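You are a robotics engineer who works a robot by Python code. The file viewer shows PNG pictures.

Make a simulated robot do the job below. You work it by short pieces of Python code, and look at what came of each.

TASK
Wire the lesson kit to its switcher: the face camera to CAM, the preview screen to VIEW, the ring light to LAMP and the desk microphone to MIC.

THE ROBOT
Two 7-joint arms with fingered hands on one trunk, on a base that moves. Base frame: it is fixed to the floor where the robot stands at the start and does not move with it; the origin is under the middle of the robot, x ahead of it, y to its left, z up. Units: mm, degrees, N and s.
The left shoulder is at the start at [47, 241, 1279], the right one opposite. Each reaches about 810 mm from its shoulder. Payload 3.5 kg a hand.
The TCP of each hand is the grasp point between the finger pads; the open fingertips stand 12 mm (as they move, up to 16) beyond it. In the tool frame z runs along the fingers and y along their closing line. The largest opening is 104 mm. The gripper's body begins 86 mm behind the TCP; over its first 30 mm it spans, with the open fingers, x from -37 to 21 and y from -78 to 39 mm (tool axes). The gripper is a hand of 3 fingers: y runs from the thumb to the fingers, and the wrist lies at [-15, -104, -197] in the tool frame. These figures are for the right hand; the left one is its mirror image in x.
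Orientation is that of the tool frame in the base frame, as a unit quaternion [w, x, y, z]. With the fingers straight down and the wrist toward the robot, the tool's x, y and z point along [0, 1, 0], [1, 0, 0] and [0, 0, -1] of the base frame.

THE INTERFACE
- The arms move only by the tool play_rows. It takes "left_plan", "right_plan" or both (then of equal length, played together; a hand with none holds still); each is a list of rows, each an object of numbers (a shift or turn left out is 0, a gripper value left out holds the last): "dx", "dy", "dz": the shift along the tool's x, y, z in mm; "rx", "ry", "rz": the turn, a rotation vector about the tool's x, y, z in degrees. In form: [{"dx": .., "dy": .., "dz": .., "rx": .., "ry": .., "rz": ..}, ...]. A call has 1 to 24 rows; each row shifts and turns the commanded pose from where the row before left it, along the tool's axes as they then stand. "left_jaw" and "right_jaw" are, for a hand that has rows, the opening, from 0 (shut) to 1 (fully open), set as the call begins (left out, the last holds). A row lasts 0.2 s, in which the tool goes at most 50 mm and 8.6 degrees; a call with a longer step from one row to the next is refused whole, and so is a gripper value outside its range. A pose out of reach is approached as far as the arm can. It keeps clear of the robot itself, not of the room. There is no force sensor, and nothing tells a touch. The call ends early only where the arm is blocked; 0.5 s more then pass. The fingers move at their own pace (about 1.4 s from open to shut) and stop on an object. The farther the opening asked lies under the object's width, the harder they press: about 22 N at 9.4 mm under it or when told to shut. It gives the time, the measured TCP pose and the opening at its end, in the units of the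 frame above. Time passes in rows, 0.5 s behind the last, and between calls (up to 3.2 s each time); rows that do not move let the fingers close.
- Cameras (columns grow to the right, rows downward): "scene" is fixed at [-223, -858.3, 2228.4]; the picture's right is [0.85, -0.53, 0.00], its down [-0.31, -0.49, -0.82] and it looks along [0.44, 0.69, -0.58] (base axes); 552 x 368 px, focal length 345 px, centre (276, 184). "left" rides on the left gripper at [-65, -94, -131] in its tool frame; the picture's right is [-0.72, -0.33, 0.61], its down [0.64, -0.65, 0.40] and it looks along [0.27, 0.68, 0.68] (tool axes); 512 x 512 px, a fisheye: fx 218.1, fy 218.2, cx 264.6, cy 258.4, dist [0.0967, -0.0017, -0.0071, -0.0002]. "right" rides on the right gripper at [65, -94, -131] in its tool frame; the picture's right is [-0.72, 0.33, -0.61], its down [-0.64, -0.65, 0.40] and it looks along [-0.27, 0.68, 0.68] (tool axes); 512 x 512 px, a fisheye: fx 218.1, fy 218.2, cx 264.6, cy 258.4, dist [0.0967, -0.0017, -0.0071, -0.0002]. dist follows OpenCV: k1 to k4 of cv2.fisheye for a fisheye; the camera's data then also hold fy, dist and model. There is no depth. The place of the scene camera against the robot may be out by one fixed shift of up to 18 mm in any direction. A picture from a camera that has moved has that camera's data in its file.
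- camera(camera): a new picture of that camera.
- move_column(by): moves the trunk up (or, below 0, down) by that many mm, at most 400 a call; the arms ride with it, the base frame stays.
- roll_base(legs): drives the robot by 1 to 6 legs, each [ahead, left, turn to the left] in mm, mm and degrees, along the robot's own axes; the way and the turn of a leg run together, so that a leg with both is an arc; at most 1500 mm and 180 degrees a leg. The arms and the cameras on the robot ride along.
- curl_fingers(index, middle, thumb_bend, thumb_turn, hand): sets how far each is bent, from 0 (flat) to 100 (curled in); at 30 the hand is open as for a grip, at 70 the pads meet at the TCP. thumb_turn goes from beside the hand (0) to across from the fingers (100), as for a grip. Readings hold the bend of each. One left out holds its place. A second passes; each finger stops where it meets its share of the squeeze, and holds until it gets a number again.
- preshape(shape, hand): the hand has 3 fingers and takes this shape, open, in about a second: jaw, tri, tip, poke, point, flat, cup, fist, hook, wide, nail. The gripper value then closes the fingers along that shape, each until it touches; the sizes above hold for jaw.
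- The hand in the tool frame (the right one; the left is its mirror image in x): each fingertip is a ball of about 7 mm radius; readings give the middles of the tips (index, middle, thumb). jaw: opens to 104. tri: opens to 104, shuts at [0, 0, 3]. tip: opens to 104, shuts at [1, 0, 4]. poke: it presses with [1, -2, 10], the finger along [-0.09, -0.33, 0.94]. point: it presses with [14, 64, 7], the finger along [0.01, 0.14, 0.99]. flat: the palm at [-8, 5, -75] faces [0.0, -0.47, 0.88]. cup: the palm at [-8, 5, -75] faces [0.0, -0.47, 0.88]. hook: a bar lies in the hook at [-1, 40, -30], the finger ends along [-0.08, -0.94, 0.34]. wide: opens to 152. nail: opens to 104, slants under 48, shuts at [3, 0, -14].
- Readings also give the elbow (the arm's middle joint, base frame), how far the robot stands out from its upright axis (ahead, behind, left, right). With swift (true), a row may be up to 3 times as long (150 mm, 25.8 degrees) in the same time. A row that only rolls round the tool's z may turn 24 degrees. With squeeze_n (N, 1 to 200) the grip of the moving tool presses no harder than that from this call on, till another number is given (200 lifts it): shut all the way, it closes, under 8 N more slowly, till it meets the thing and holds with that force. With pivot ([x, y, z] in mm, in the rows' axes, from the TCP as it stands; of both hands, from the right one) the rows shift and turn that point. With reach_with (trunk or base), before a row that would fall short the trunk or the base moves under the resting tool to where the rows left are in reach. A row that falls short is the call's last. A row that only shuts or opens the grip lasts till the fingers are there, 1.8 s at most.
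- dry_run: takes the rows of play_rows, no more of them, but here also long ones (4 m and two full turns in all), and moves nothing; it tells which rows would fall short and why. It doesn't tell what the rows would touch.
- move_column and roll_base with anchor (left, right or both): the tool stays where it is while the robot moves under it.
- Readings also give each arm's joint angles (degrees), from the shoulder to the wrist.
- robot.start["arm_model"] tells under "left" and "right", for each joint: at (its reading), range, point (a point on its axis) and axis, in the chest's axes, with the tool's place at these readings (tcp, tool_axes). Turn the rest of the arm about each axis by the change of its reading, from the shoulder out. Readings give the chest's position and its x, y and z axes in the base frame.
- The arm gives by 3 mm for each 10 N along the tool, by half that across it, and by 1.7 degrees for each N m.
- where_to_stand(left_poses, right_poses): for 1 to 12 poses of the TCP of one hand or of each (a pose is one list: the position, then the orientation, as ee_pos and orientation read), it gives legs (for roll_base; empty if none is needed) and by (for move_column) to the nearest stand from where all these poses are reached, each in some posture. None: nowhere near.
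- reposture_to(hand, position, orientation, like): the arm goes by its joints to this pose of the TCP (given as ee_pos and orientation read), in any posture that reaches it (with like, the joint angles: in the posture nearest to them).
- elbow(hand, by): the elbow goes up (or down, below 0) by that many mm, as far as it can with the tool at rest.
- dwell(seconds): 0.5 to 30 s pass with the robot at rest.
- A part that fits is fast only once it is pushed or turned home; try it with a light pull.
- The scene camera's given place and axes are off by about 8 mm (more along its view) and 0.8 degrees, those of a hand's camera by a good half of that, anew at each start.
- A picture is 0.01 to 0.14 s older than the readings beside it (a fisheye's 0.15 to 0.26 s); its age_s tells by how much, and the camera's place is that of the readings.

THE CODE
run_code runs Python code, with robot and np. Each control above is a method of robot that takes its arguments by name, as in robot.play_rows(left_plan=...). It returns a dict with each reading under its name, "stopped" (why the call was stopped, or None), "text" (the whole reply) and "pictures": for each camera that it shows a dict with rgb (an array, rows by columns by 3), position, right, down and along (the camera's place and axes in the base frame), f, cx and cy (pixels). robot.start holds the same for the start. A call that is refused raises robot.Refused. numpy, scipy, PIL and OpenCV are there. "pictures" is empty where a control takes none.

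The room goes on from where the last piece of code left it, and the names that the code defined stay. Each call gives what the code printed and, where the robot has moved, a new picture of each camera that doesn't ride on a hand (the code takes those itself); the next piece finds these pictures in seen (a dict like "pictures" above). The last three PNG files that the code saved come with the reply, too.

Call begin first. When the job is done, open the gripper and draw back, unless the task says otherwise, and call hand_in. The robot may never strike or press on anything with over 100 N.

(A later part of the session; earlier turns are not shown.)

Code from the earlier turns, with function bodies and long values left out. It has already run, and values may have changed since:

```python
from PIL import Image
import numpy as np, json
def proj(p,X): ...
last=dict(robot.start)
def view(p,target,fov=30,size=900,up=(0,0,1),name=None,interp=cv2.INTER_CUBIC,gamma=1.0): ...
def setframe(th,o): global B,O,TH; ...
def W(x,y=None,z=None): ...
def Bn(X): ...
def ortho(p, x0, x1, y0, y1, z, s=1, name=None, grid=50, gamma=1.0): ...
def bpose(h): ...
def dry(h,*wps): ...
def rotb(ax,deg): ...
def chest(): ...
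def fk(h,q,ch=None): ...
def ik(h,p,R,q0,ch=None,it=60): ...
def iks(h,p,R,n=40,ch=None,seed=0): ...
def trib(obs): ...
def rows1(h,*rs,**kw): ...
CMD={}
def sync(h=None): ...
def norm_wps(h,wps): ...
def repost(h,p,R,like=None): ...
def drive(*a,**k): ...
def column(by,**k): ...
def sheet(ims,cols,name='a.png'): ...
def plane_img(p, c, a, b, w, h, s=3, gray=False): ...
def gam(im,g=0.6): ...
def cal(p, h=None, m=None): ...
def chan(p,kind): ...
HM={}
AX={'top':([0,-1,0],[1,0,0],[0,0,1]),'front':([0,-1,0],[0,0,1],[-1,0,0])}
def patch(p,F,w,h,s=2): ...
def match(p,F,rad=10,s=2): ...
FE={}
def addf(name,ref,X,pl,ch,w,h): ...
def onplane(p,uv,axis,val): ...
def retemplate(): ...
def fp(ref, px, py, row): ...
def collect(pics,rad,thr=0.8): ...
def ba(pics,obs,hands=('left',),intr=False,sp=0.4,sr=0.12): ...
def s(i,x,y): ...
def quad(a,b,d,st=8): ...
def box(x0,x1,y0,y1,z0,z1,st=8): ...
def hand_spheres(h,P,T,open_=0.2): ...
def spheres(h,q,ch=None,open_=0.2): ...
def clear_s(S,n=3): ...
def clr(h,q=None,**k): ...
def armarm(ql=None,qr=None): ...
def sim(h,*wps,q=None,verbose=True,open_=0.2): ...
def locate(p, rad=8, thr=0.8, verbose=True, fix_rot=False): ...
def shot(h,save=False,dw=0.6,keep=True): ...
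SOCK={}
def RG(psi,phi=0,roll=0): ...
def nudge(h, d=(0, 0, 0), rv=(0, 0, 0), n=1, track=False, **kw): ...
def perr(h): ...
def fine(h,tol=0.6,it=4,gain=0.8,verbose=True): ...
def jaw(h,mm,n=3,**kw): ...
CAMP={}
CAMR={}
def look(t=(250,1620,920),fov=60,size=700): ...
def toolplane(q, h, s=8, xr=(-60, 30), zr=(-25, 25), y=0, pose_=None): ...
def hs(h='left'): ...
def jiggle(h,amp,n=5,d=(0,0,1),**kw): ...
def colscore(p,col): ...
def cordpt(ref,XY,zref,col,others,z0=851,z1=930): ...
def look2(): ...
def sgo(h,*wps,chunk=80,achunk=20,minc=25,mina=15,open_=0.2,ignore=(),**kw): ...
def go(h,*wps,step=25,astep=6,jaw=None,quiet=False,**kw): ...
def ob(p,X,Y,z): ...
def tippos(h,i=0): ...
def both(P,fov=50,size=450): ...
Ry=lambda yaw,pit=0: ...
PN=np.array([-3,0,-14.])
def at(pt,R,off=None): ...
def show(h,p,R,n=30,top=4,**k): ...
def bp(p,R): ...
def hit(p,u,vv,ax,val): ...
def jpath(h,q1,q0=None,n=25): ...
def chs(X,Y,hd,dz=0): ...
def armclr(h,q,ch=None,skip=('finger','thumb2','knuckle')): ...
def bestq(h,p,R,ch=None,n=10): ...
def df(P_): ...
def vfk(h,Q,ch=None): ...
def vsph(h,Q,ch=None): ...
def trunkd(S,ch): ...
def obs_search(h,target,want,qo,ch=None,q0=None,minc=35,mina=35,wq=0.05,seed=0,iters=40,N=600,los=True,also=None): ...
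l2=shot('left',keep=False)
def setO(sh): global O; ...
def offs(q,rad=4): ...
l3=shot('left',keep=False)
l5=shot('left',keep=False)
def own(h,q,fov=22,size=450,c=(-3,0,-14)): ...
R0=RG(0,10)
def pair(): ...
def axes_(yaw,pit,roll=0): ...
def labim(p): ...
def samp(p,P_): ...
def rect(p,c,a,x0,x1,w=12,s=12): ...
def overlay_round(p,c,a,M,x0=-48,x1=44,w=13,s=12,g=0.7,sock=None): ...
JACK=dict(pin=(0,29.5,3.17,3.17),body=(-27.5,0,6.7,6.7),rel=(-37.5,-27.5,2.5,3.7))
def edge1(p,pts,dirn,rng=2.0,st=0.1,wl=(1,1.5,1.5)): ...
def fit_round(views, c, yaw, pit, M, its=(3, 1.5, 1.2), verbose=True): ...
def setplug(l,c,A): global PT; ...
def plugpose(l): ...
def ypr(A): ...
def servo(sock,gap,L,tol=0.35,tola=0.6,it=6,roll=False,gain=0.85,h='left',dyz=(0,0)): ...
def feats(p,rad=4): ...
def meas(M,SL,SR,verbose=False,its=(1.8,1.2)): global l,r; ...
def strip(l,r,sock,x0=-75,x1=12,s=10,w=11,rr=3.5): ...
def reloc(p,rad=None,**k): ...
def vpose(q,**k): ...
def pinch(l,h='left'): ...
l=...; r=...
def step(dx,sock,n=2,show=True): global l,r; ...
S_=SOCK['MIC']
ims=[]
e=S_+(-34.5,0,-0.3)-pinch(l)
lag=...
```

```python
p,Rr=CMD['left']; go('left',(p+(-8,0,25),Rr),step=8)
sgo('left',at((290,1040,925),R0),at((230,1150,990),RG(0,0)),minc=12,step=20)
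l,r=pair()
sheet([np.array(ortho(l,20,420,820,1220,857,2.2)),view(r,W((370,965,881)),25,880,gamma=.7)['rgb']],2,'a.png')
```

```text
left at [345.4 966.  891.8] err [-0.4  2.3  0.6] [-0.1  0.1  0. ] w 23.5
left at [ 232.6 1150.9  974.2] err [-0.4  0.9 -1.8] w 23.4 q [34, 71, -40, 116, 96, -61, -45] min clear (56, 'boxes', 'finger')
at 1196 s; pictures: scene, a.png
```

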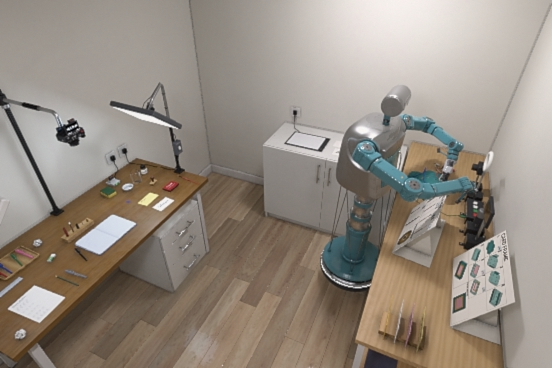

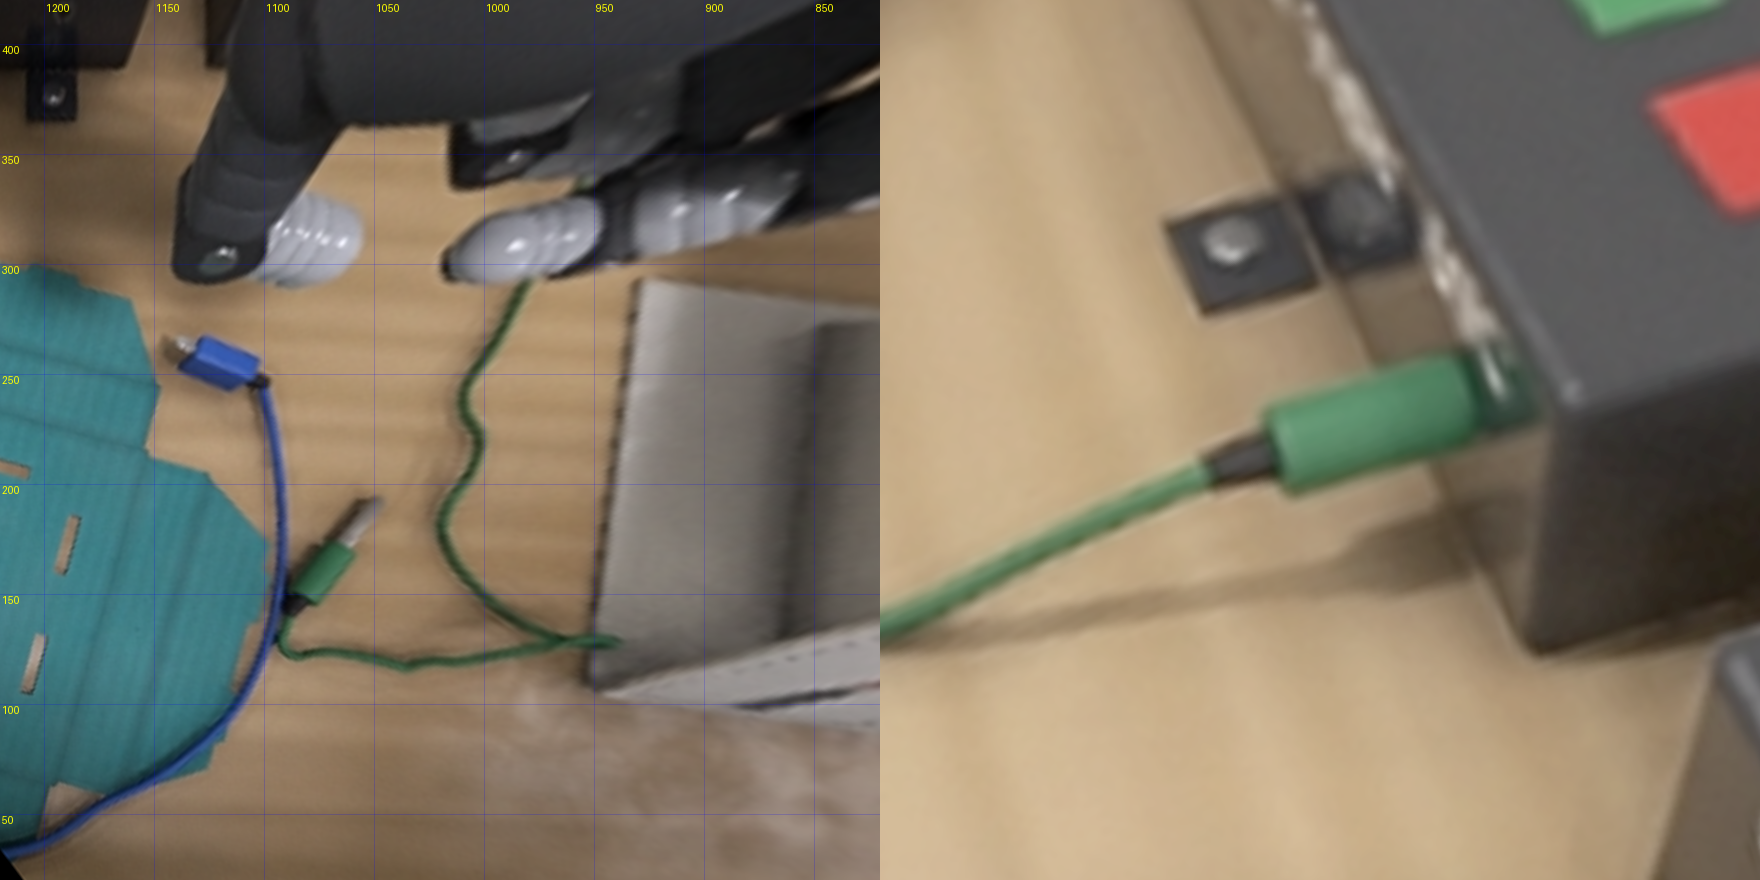

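```python
print(l.get('shift'),l.get('nf'))
RB=RG(-43,10)
q=sim('left',at((157,1075,930),RB),at((157,1075,859),RB),at((200,1060,930),RB),at((320,1000,930),R0),at((328,866,925),R0),at((328,866,881),R0),at((360,866,881),R0))
qL=[ik('left',*at((x,866,881),R0),q)[0] for x in (335,360)]
for sd,want in enumerate([(340,700,1060),(330,700,1130),(330,640,1050)]):
    V=obs_search('right',(375,866,881),want,qL,minc=40,mina=35,seed=sd,wq=0.1)
```

```text
[ 0.9 -1.9  0.6 -0.1 -0.1  0. ] 3
[ 160.9 1071.3  916.7] ok q [35, 54, -51, 117, 89, -71, -76] margin 27 clear (76, 'table', 'finger') arms (181, 'roll', 'knuckle')
[ 160.9 1071.3  845.7] ok q [30, 50, -54, 107, 85, -65, -85] margin 37 clear (5, 'table', 'finger') arms (187, 'roll', 'knuckle')
[ 203.9 1056.3  916.7] ok q [40, 48, -51, 106, 91, -75, -80] margin 38 clear (28, 'table', 'finger') arms (144, 'roll', 'knuckle')
[ 325.4 1000.   916.7] ok q [46, 37, -50, 92, 68, -61, -42] margin 52 clear (56, 'boxes', 'finger') arms (67, 'palm2', 'finger')
[333.4 866.  911.7] ok q [54, 15, -56, 73, 60, -60, -37] margin 38 clear (15, 'card', 'cam') arms (-18, 'roll', 'knuckle')
[333.4 866.  867.7] ok q [52, 13, -57, 66, 60, -54, -42] margin 36 clear (27, 'table', 'finger') arms (-10, 'wrist', 'knuckle')
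[365.4 866.  867.7] ok q [56, 9, -55, 54, 65, -53, -51] margin 32 clear (9, 'boxes', 'finger') arms (-27, 'wrist', 'knuckle')
[87, 14, -97, 46, 147, -68, -160] {'cam': array([ 335.,  682., 1078.]), 'dist': 273, 'clear': 40, 'arms': 35, 'margin': 12, 'off': 30, 'mask': 95, 'J': 44} tcp [ 364.  841. 1033.] z [0.59, 0.52, -0.62]
[77, 19, -69, 67, 106, -62, -144] {'cam': array([ 330.,  700., 1130.]), 'dist': 303, 'clear': 40, 'arms': 38, 'margin': 28, 'off': 31, 'mask': 110, 'J': 8} tcp [ 379.  851. 1074.] z [0.76, 0.42, -0.5]
[90, 13, -108, 39, 152, -66, -156] {'cam': array([ 329.,  644., 1072.]), 'dist': 297, 'clear': 40, 'arms': 49, 'margin': 12, 'off': 16, 'mask': 40, 'J': 42} tcp [ 377.  791. 1006.] z [0.6, 0.35, -0.72]
at 1196 s; pictures: none, as the robot has not moved
```

```python
RB=RG(-43,5)
sgo('left',at((205,1085,925),RB),minc=15)
l1=reloc(shot('left',keep=False)); print(l1.get('shift'),l1.get('nf'))
raw=shot('left',keep=False,dw=0)
sheet([np.array(ortho(raw,110,220,1020,1130,857.7,7,grid=10)),view(raw,W((160,1075,858)),90,770,gamma=.8)['rgb']],2,'a.png')
```

```text
left at [ 207.3 1083.   910. ] err [-0.7  0.9 -1.3] w 23.4 q [41, 49, -50, 102, 93, -79, -82] min clear (71, 'table', 'finger')
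[ 1.4 -1.4  0.5  0.   0.   0.1] 9
at 1200 s; pictures: scene, a.png
```

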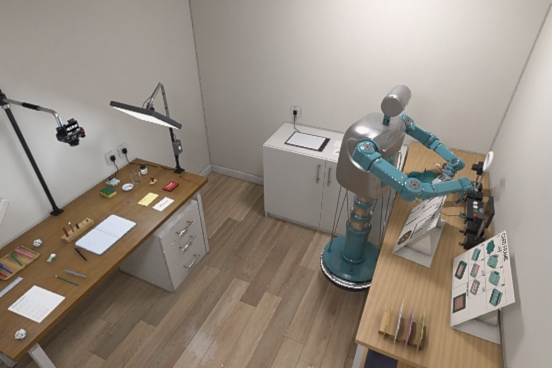

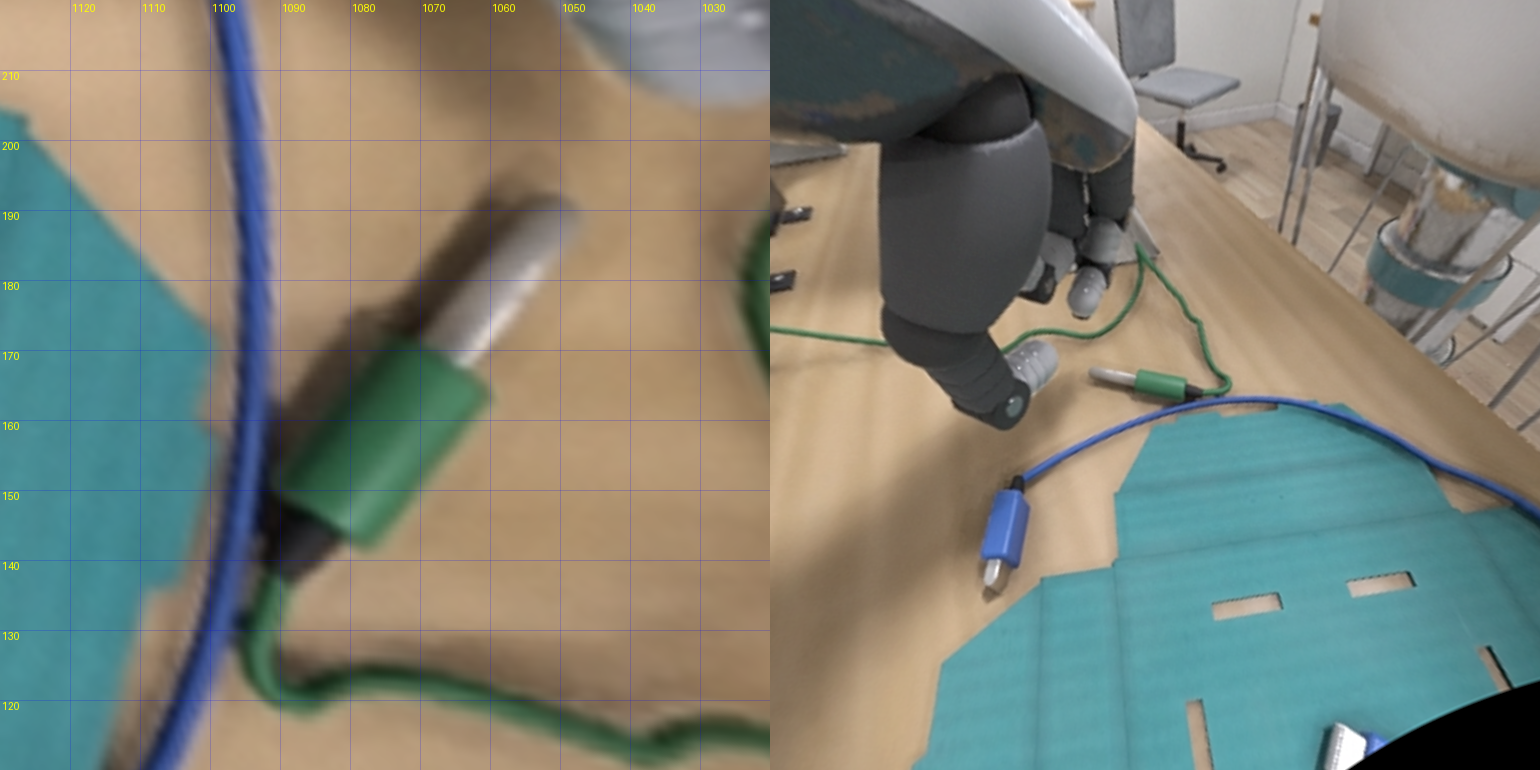

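```python
RB=RG(-39,0); pp=np.array([168,1067.])+15*np.array([0.777,-0.63])
jaw('left',16,3,squeeze_n=5)
sgo('left',at((*pp,875),RB),minc=15,ignore=('table',)); go('left',at((*pp,859.5),RB),step=6)
q0=shot('left',keep=False); jaw('left',0,8,squeeze_n=5); hs('left'); q1=shot('left',keep=False)
sheet([own('left',q0,40,700),own('left',q1,40,700)],2,'a.png')
```

```text
left at [ 182.1 1053.8  861.1] err [ 0.1 -1.8  0.1] w 15.6 q [38, 42, -55, 98, 87, -76, -76] min clear (72, 'card', 'knuckle')
left at [ 182.7 1056.3  845.6] err [0.7 0.7 0.1] [-0.2  0.1 -0.1] w 15.6
  z [ 182.6 1056.1  846.1] w 2.0 [[-3.7, 5.5, -14.6], [9.8, -2.6, -57.5], [-2.7, -9.3, -15.7]] [76.0, 100.0, 50.0, 100.0]
at 1208 s; pictures: scene, a.png
```

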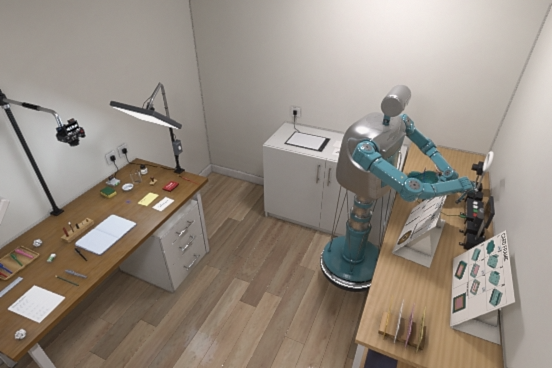

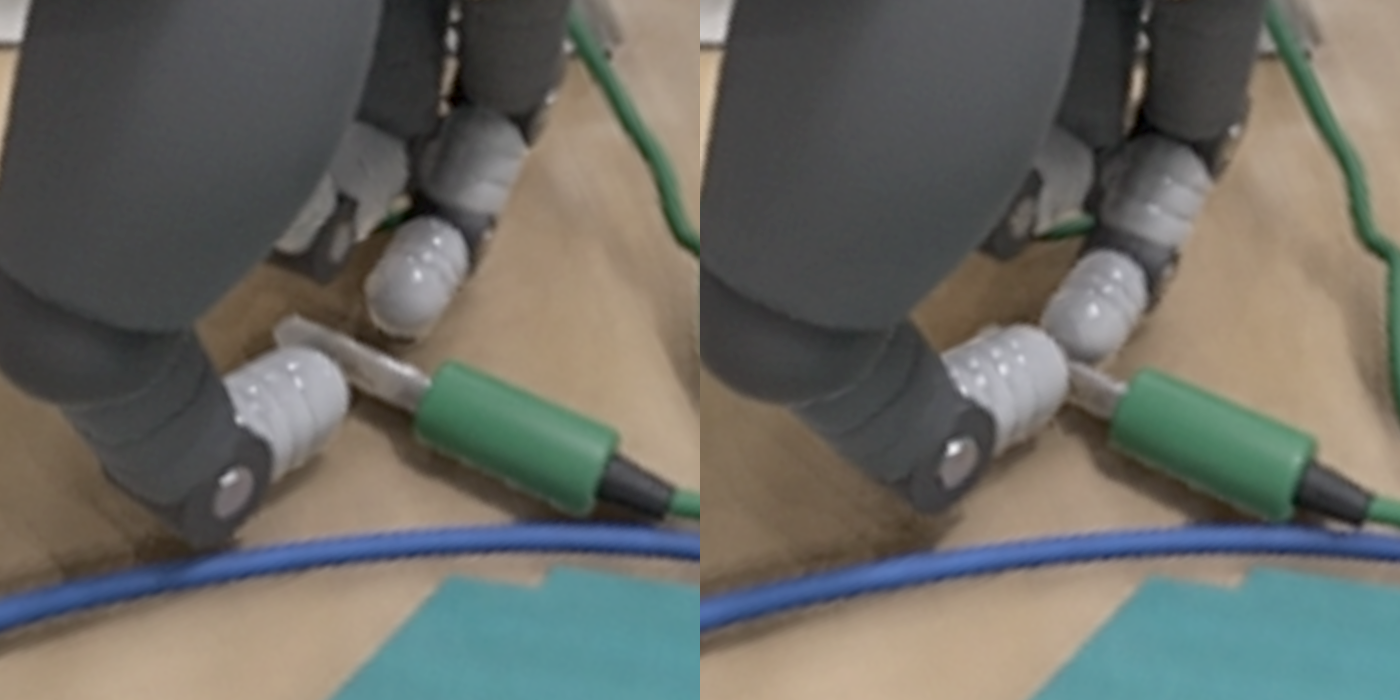

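```python
go('left',at((pp[0]+8,pp[1]-5,866),RB),step=4); q0=shot('left',keep=False)
go('left',at((pp[0]+30,pp[1]-8,868),RG(-30,0)),step=6); q1=shot('left',keep=False); hs('left')
sheet([own('left',q0,40,700),own('left',q1,40,700)],2,'a.png')
```

```text
left at [ 190.1 1051.8  851.6] err [ 0.1  1.2 -0.4] [-0.2  0.1 -0.1] w 1.6
left at [ 214.4 1048.1  852.5] err [ 2.2  0.1 -1.5] [-0.2  0.3 -0.3] w 1.6
  z [ 214.4 1047.9  852.8] w 1.6 [[-3.7, 5.5, -14.6], [9.8, -2.6, -57.5], [-2.7, -9.3, -15.7]] [76.0, 100.0, 50.0, 100.0]
at 1211 s; pictures: scene, a.png
```

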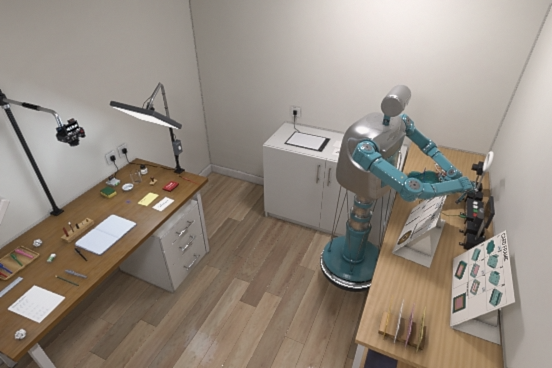

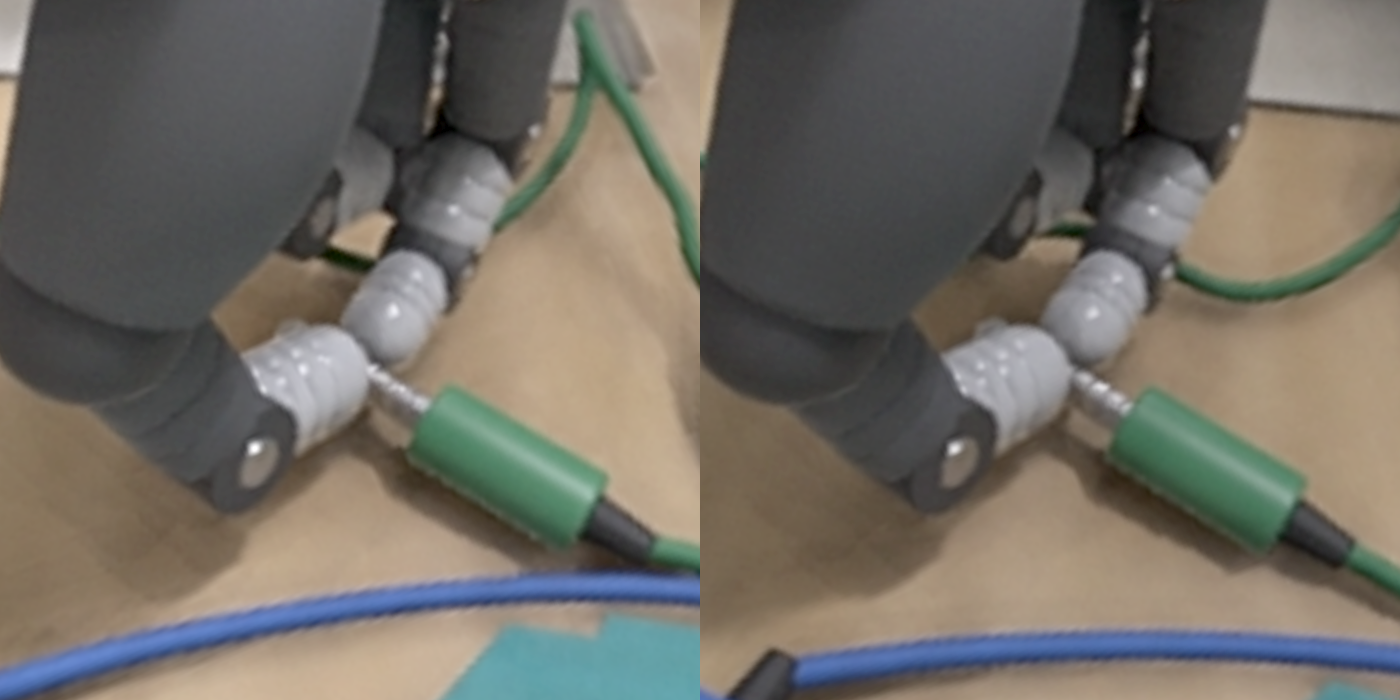

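```python
sgo('left',at((260,1048,876),RG(-15,0)),at((335,1048,876),RG(0,0)),step=10,minc=12,ignore=('table',))
go('left',at((335,1048,860.5),RG(0,0)),step=5); jaw('left',24,5)
go('left',at((335,1048,895),RG(0,0)),step=8); sgo('left',at((350,1075,925),RG(0,5)),minc=12)
raw=shot('left',keep=False); q=reloc(raw); print(q.get('shift'),q.get('nf'))
sheet([np.array(ortho(q,250,370,990,1110,857.7,7,grid=10)),view(q,W((300,1040,858)),90,840,gamma=.8)['rgb']],2,'a.png')
```

```text
left at [ 338.9 1049.1  863.6] err [0.9 1.1 1.6] w 1.6 q [46, 35, -48, 74, 83, -64, -58] min clear (27, 'boxes', 'palm2')
left at [ 339.2 1048.8  846.1] err [ 1.2  0.8 -0.4] [-0.1 -0.1 -0.2] w 1.6
left at [ 336.4 1048.9  880.5] err [-1.6  0.9 -0.5] [-0.1 -0.1 -0.2] w 23.4
left at [ 352.5 1076.4  913.2] err [-1.7  1.4  1.9] w 23.4 q [46, 42, -45, 83, 83, -66, -56] min clear (29, 'boxes', 'finger')
None None
at 1221 s; pictures: scene, a.png
```

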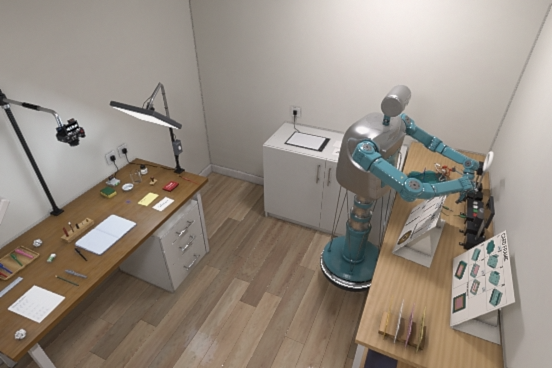

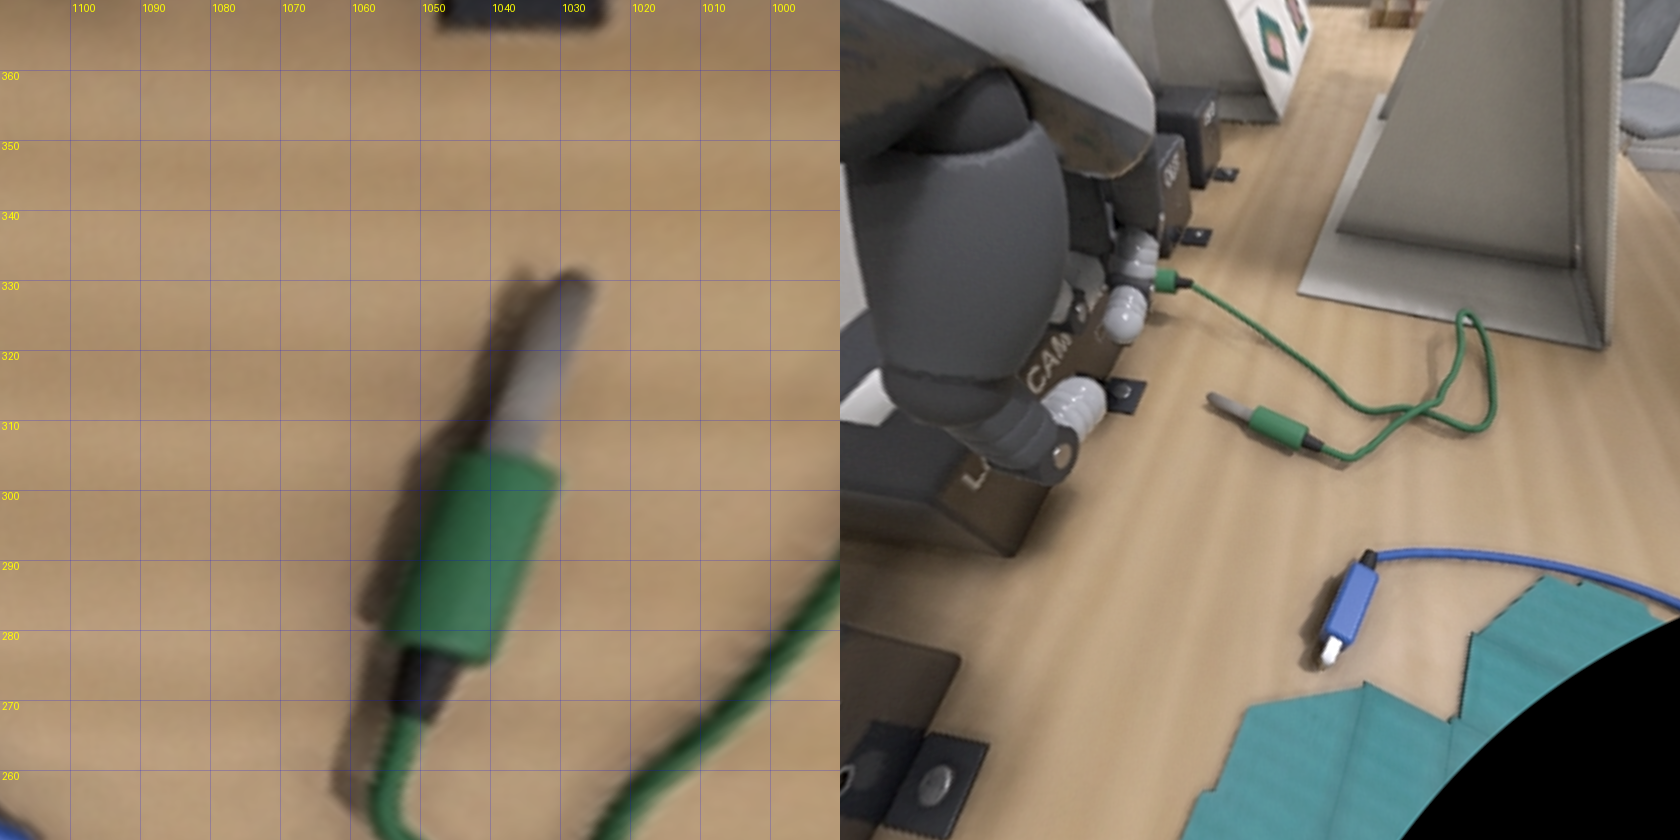

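```python
RB=RG(-20,5)
sgo('left',at((270,1130,1000),RG(35,10)),minc=12)
ref=reloc(shot('left',keep=False)); print(ref.get('shift'),ref.get('nf'))
a=ortho(ref,340,410,720,1340,853.5,2.8,grid=20); b=ortho(ref,250,350,990,1090,857.7,7,grid=10)
a.save('a.png'); b.save('b.png')
```

```text
left at [ 273.8 1134.1  986.6] err [-0.6  1.  -0.1] w 23.4 q [30, 67, -38, 129, 52, -61, 10] min clear (77, 'boxes', 'finger')
[ 1.1  1.1 -0.2 -0.1 -0.  -0.2] 4
at 1223 s; pictures: scene, a.png, b.png
```

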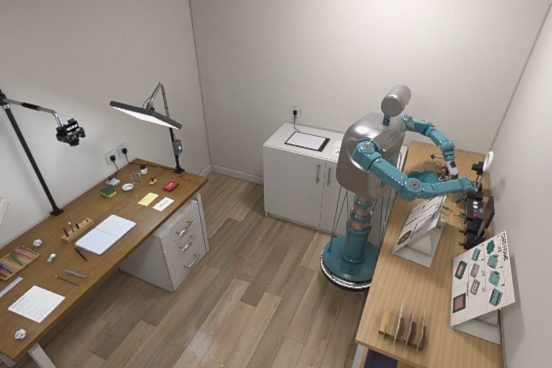

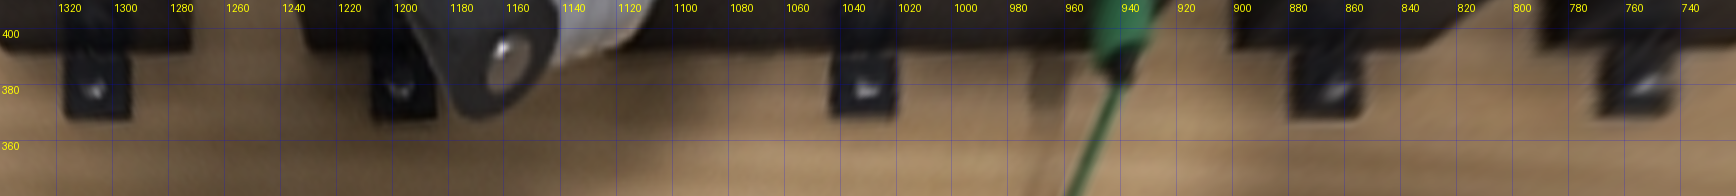

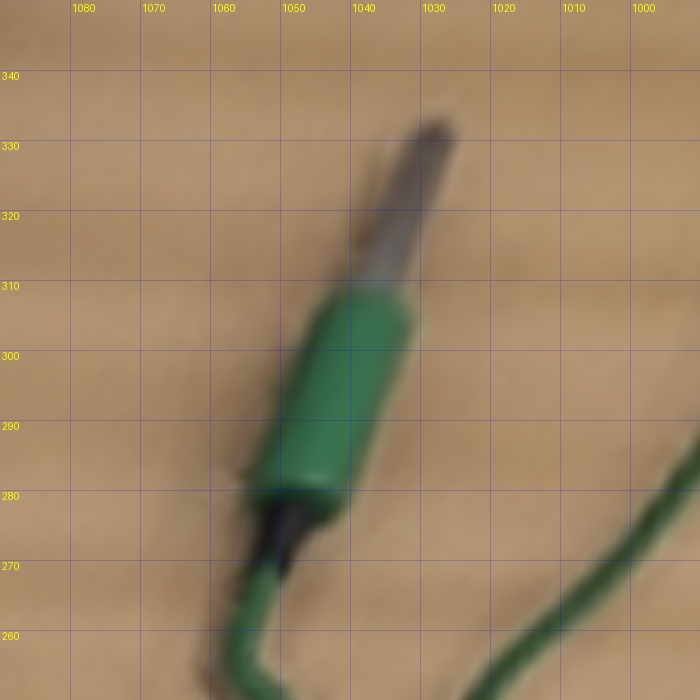

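```python
def pick_round(pp,hd,phi=5,op=24,z=858.0,sq=5,lift=35):
    Rk=RG(hd,phi); jaw('left',op,3,squeeze_n=sq)
    sgo('left',at((*pp,z+22),Rk),minc=12,ignore=('table',)); go('left',at((*pp,z+5),Rk),step=8,quiet=True)
    e=CMD['left'][0]-bpose('left')[0]; print('hover err',-e); q0=shot('left',keep=False)
    go('left',at((*pp,z),Rk),step=3,quiet=True); print(bpose('left')[0]-CMD['left'][0]); q1=shot('left',keep=False)
    return q0,q1
q0,q1=pick_round((286,1044.2),-20)
def ownov(q,M,c,a=None,fov=30,size=600):
    # own-camera view with the expected plug drawn in (c: shoulder in the tool frame)
    Rc=np.array([q['right'],q['down'],q['along']]).T; Rt=Rc@CAMR['left'].T; P=q['position']-Rt@CAMP['left']
    return overlay_round(q,Bn(P+Rt@np.array(c,float)),B.T@Rt@(a/np.linalg.norm(a)),M,x0=-48,x1=20,w=22,s=9)
ax5=np.array([np.cos(np.radians(5)),0,np.sin(np.radians(5))])
sheet([own('left',q1,35,612),ownov(q1,JACK,PN+ax5*19+(0,-0.5,0.5),ax5)],2,'a.png')
```

```text
left at [ 290.2 1044.1  866.8] err [0.2 1.3 0.5] w 23.4 q [44, 39, -52, 83, 87, -67, -72] min clear (72, 'boxes', 'palm')
hover err [-1.5  0.9 -0.3]
[-2.   1.4  0.3]
Traceback (most recent call last):
  File "code167", line 14, in <module>
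    sheet([own('left',q1,35,612),ownov(q1,JACK,PN+ax5*19+(0,-0.5,0.5),ax5)],2,'a.png')
    ~~~~~^^^^^^^^^^^^^^^^^^^^^^^^^^^^^^^^^^^^^^^^^^^^^^^^^^^^^^^^^^^^^^^^^^^^^^^^^^^^^
  File "code20", line 20, in sheet
    Image.fromarray(np.vstack([np.hstack(ims[i:i+cols]) for i in range(0,len(ims),cols)])).save(name)
                               ~~~~~~~~~^^^^^^^^^^^^^^^
ValueError: all the input array dimensions except for the concatenation axis must match exactly, but along dimension 0, the array at index 0 has size 612 and the array at index 1 has size 396
at 1231 s; pictures: scene
```

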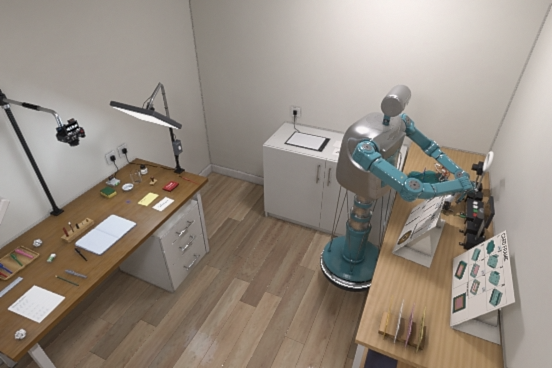

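```python
def sheet(ims,cols,name):
    ims=[np.array(i) for i in ims]; rows=[]
    for i in range(0,len(ims),cols):
        g=ims[i:i+cols]; H=max(x.shape[0] for x in g); rows.append(np.hstack([np.pad(x,((0,H-x.shape[0]),(0,0),(0,0))) for x in g]))
    Wd=max(x.shape[1] for x in rows); Image.fromarray(np.vstack([np.pad(x,((0,0),(0,Wd-x.shape[1]),(0,0))) for x in rows])).save(name)
sheet([own('left',q1,35,612),ownov(q1,JACK,PN+ax5*19+(0,-0.5,0.5),ax5)],2,'a.png'); hs('left')
```

```text
z [ 289.7 1044.5  843.4] w 23.4 [[-2.1, 19.1, -13.9], [8.5, -4.0, -46.2], [-2.1, -19.5, -15.0]] [71.0, 93.0, 50.0, 100.0]
at 1231 s; pictures: a.png
```

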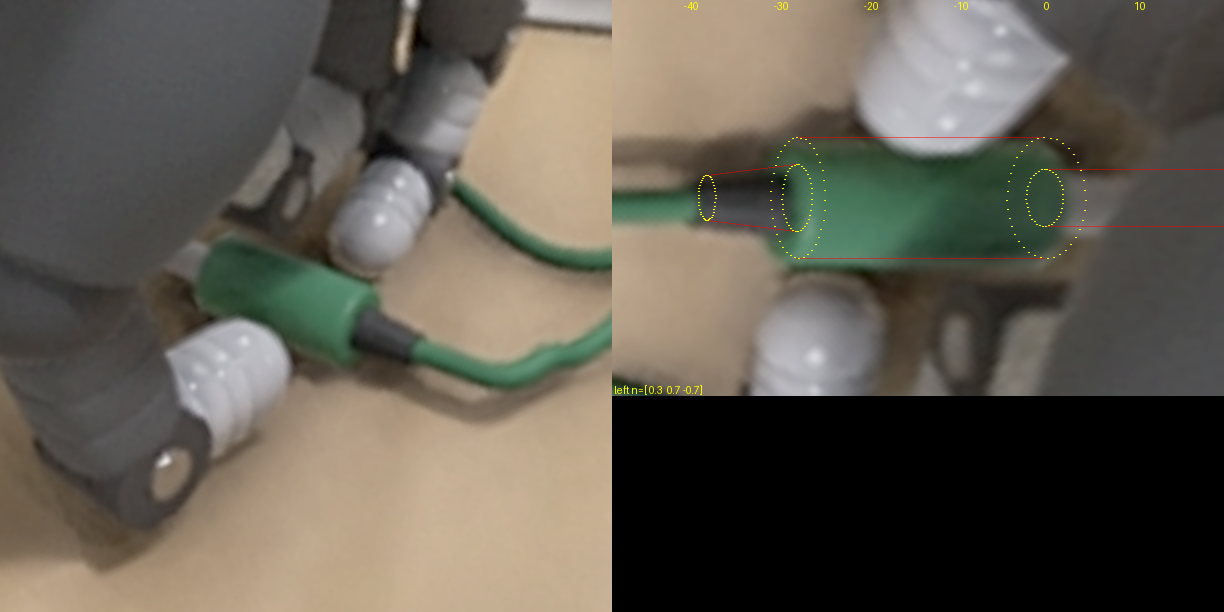

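```python
R5=RG(0,5)
q=sim('left',at((286,1044,920),RB),at((335,990,925),RG(-25,5)),at((338,880,915),RG(-25,5)),at((338,880,885),RG(-20,5)),at((334,866,881),R5),at((360,866,881),R5))
qL=[ik('left',*at((x,866,881),R5),q)[0] for x in (335,360)]+[ik('left',*at((338,880,915),RG(-25,5)),q)[0]]
V=obs_search('right',(375,866,881),(330,700,1120),qL,minc=42,mina=35,seed=1,wq=0.15)
p,Rr=CMD['right']; sim('right',(p+(-20,0,70),Rr),(V[1]+(-10,0,70),V[2]),(V[1],V[2]))
```

```text
[ 290.  1042.6  906.3] ok q [47, 41, -51, 89, 87, -70, -67] margin 45 clear (34, 'table', 'finger') arms (110, 'roll', 'finger')
[338.8 988.2 911.3] ok q [57, 27, -54, 66, 88, -76, -77] margin 39 clear (39, 'boxes', 'thumb2') arms (42, 'roll', 'finger')
[341.8 878.2 901.3] ok q [64, 7, -57, 43, 84, -71, -80] margin 30 clear (31, 'mic', 'palm') arms (-34, 'roll', 'finger')
[342.  878.6 871.3] ok q [61, 6, -57, 42, 83, -66, -78] margin 29 clear (27, 'boxes', 'thumb2') arms (-36, 'wrist', 'finger')
[338.2 866.  867.3] ok q [56, 12, -61, 58, 70, -54, -46] margin 35 clear (27, 'table', 'finger') arms (-29, 'wrist', 'finger')
[364.2 866.  867.3] ok q [60, 7, -59, 47, 75, -54, -55] margin 30 clear (7, 'boxes', 'finger') arms (-36, 'wrist', 'finger')
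[77, 22, -71, 67, 125, -55, -154] {'cam': array([ 330.,  700., 1120.]), 'dist': 294, 'clear': 42, 'arms': 35, 'margin': 18, 'off': 45, 'mask': 94, 'J': 16} tcp [ 380.  860. 1107.] z [0.78, 0.53, -0.34]
[ 389.1  933.2 1133.8] ok q [85, 15, -78, 77, 99, -40, -98] margin 38 clear (30, 'card', 'cam') arms (142, 'roll', 'finger')
[ 370.   860.3 1177. ] ok q [80, 23, -63, 72, 118, -60, -143] margin 29 clear (57, 'card', 'cam') arms (186, 'wrist', 'finger')
[ 380.   860.3 1107. ] ok q [74, 21, -64, 67, 118, -59, -152] margin 20 clear (42, 'screen', 'thumb2') arms (210, 'roll', 'finger')
at 1231 s; pictures: none, as the robot has not moved
```

```python
VU=(V[1],V[2])
sgo('right',(p+(0,0,80),Rr),(V[1]+(0,0,70),V[2]),VU,chunk=50,achunk=15,minc=22)
jaw('left',0,10,squeeze_n=5); hs('left'); q2=shot('left',keep=False)
go('left',at((286,1044.2,905),RB),step=8); q3=shot('left',keep=False); r=reloc(shot('right',keep=False,dw=0)); feats(r)
sheet([own('left',q2,25,450),own('left',q3,25,450),view(r,W((380,866,881)),50,900,gamma=.7)['rgb']],3,'a.png'); hs('left')
```

```text
right at [ 379.1  859.  1107.8] err [-0.9 -1.3  0.8] w 0.0 q [73, 21, -63, 68, 117, -59, -151] min clear (40, 'card', 'cam')
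  z [ 289.8 1044.6  843.5] w 8.7 [[-4.0, 11.3, -13.1], [9.0, -3.3, -56.3], [-3.2, -13.7, -14.3]] [74.0, 99.0, 50.0, 100.0]
left at [ 290.2 1044.1  891.9] err [0.2 1.3 0.6] [-0.1 -0.2 -0.2] w 8.6
   b1 [-0.14, 0.07] 0.95;   b2 [-0.01, -0.01] 0.97;   b3 [0.18, -0.08] 0.98;   b4 [-0.03, 0.02] 0.99;[ 2.3 -4.1  1.3  0.1 -0.   0.1]
  z [ 289.9 1043.6  891.5] w 8.6 [[-4.0, 11.3, -13.1], [9.0, -3.3, -56.3], [-3.2, -13.7, -14.3]] [74.0, 99.0, 50.0, 100.0]
at 1242 s; pictures: scene, a.png
```

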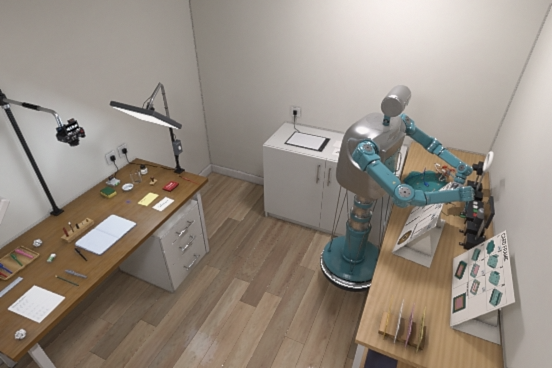

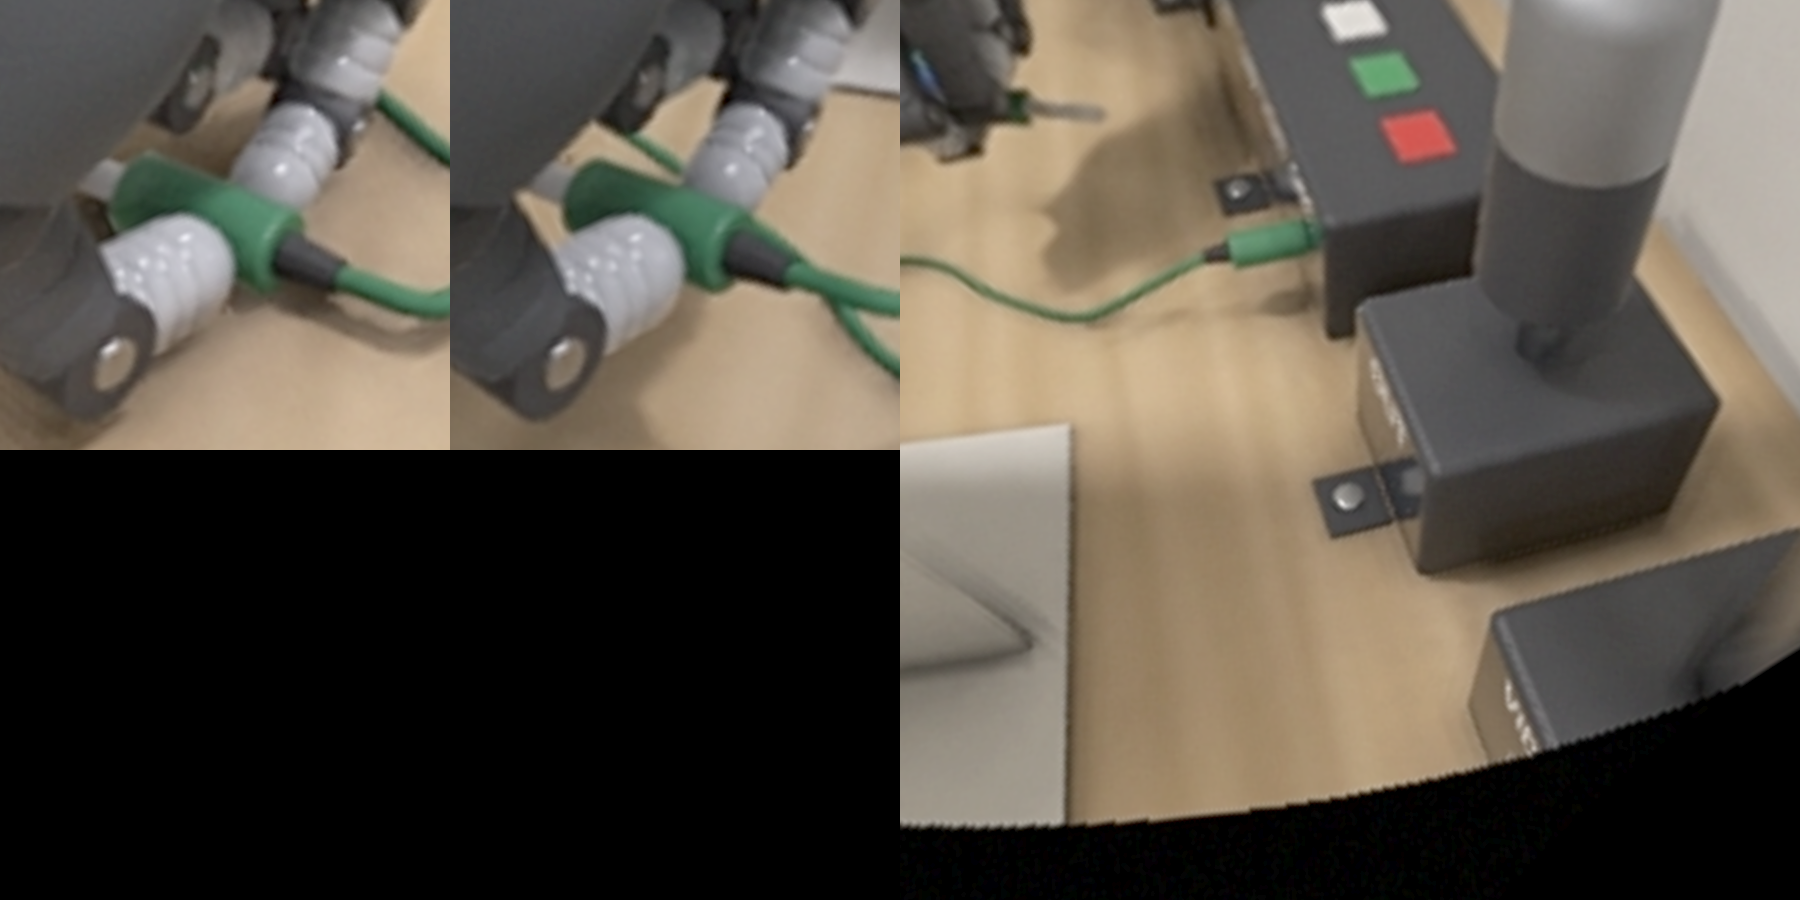

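```python
ims=[]
sgo('left',at((300,1030,925),RB),at((333,985,925),RG(-25,5)),at((338,885,912),RG(-25,5)),minc=15,step=15)
sgo('left',at((338,882,884),RG(-20,5)),at((333,866,881.5),R5),minc=12,step=10,astep=4,ignore=('table',))
l,r=pair(); feats(l); feats(r); print(clr('left'),armarm())
v=vpose(l); c0=v[0]+v[1]@(PN+ax5*18+(0,0,1)); 
sheet([overlay_round(p,c0,np.array([1.,0,0]),JACK,sock=(SOCK['MICRO'],3.5),s=12,w=11) for p in (l,r)],1,'a.png')
sheet([view(l,W((350,900,881)),100,850,gamma=.7)['rgb'],np.array(ortho(r,300,420,810,930,853,7,grid=10))],2,'b.png')
```

```text
left at [342.1 884.  899.7] err [0.3 0.7 1.4] w 9.4 q [63, 8, -57, 45, 84, -71, -80] min clear (31, 'boxes', 'thumb2')
left at [336.2 867.  868.2] err [-1.   1.   0.4] w 9.1 q [56, 12, -61, 59, 70, -54, -46] min clear (27, 'boxes', 'thumb')
   tMIC [1.89, -0.36] 0.9;None
   b1 [-0.11, 0.0] 0.95;   b2 [-0.05, -0.05] 0.97;   b3 [0.27, 0.11] 0.96;   b4 [-0.04, -0.06] 0.99;[ 1.9 -4.   1.   0.1 -0.   0. ]
[(26, 'table', 'finger'), (35, 'boxes', 'finger'), (42, 'card', 'cam')] (52, 'wrist', 'finger')
Traceback (most recent call last):
  File "code171", line 6, in <module>
    v=vpose(l); c0=v[0]+v[1]@(PN+ax5*18+(0,0,1));
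                   ~^^^
TypeError: 'NoneType' object is not subscriptable
at 1251 s; pictures: scene
```

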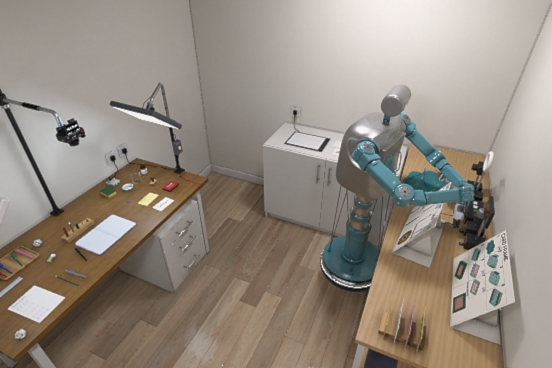

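```python
for n,F in FE.items():
    m=match(l,F,9); d=Bn(l['position'])-F['X']; a_,b_,n_=[np.array(v,float) for v in AX[F['pl']]]
    print(n,None if m is None else (round(float(m[1]),2),np.round(m[0]-proj(l,W(F['X'])),1).tolist()),round(d@n_/np.linalg.norm(d),2),np.round(proj(l,W(F['X']))),end='; ')
im=np.array(Image.fromarray(gam(l['rgb'],.7)).resize((1024,1024),Image.BICUBIC)); mk=np.array(Image.fromarray(HM['left']).resize((1024,1024)))
im[(mk==0)&((np.indices(mk.shape).sum(0)%12)==0)]=(255,0,0)
sheet([im,view(r,W((370,866,881)),25,760,gamma=.7)['rgb']],2,'a.png')
```

```text
tOUTc None 0.34 [362. 635.]; sCAMERA None 0.33 [376. 639.]; tPOWER None 0.45 [341. 656.]; sPOWER None 0.44 [357. 652.]; tLAMP None 0.62 [300. 635.]; tCAM None 0.71 [274. 598.]; tVIEW None 0.79 [246. 541.]; tMIC (0.9, [1.9, -0.4]) 0.83 [222. 471.]; sLAMP None 0.59 [321. 621.]; sCAM None 0.67 [297. 582.]; sVIEW None 0.74 [271. 527.]; sMIC (0.14, [-9.1, -5.1]) 0.77 [247. 463.]; tOUTm None 0.71 [192. 330.]; sMICRO None 0.68 [212. 333.]; b1 None 0.32 [233. 626.]; b2 None 0.35 [213. 593.]; b3 None 0.38 [191. 543.]; b4 None 0.39 [174. 488.];
at 1251 s; pictures: a.png
```

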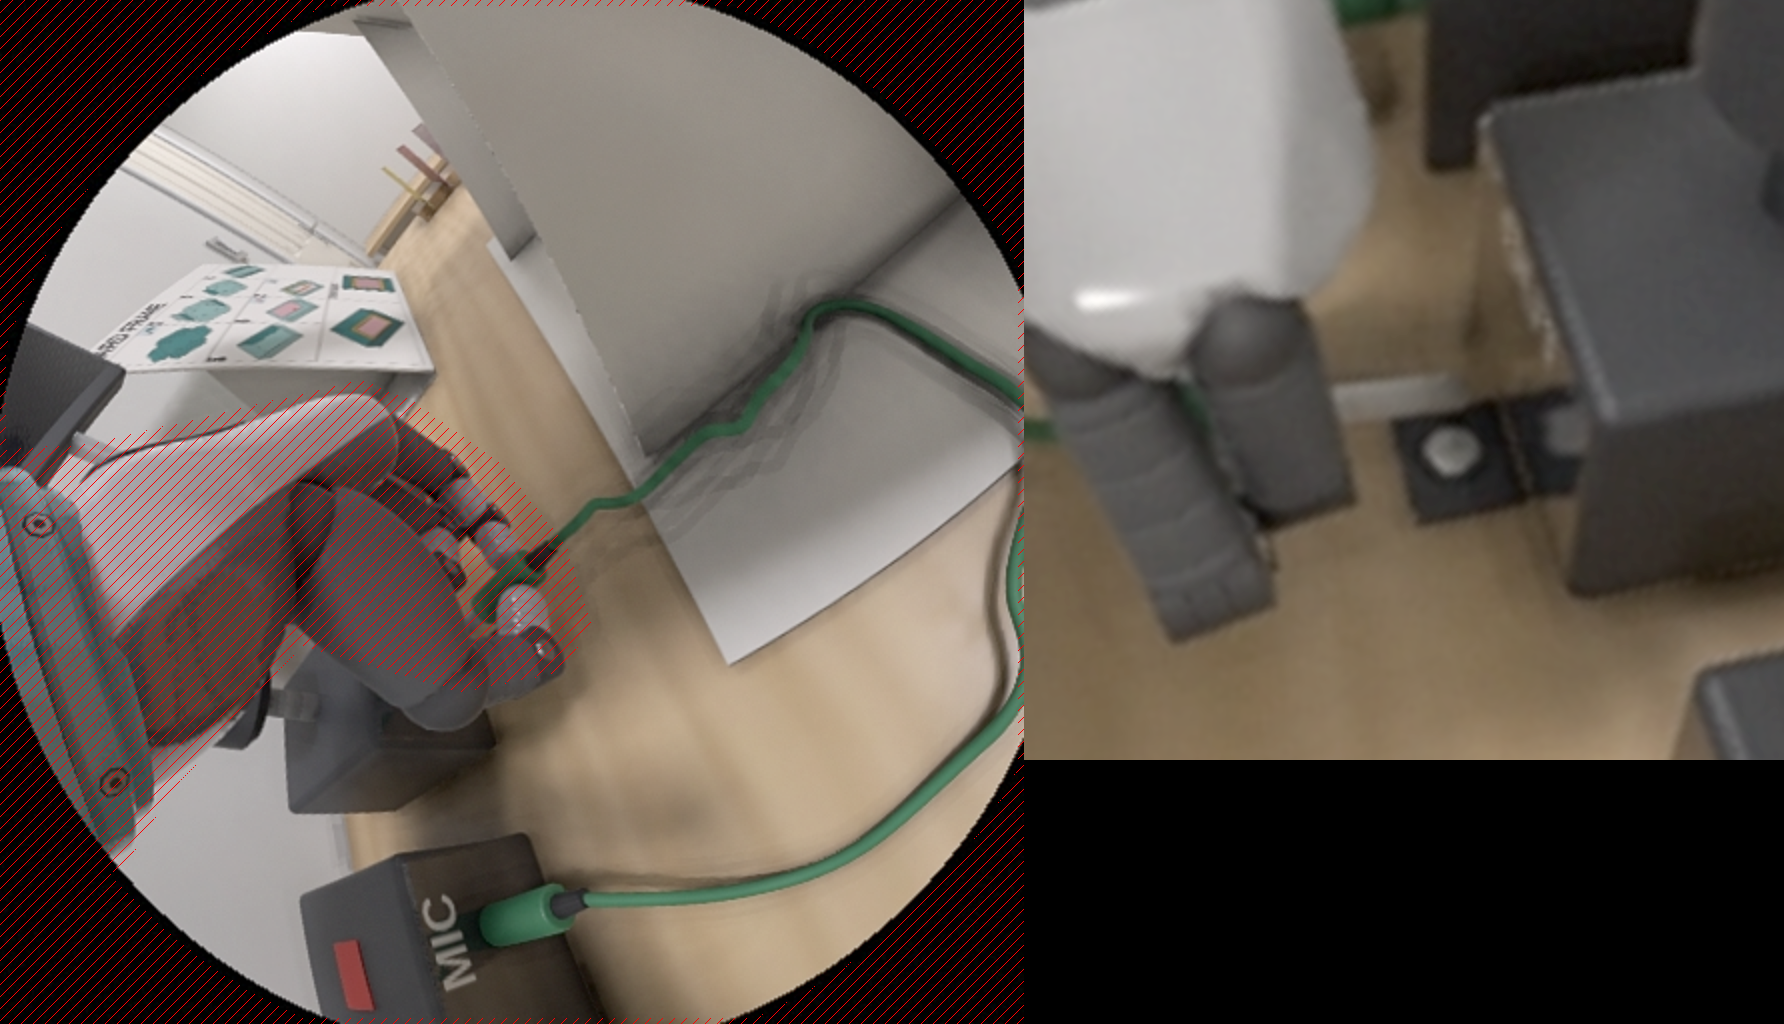

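```python
pics=[reloc(x) for x in (ref,l2,l3,l5,l1)]+[r]
print([(p.get('nf'),np.round(Bn(p['position']))) for p in pics])
sheet([np.array(ortho(p,270,310,908,948,853,10,grid=10)) for p in pics+[l]],4,'a.png')
```

```text
[(4, array([ 152., 1162., 1097.])), (8, array([ 168., 1120., 1098.])), (6, array([204., 981., 983.])), (6, array([203., 981., 956.])), (9, array([ 216., 1200., 1029.])), (4, array([ 329.,  696., 1122.]))]
at 1251 s; pictures: a.png
```

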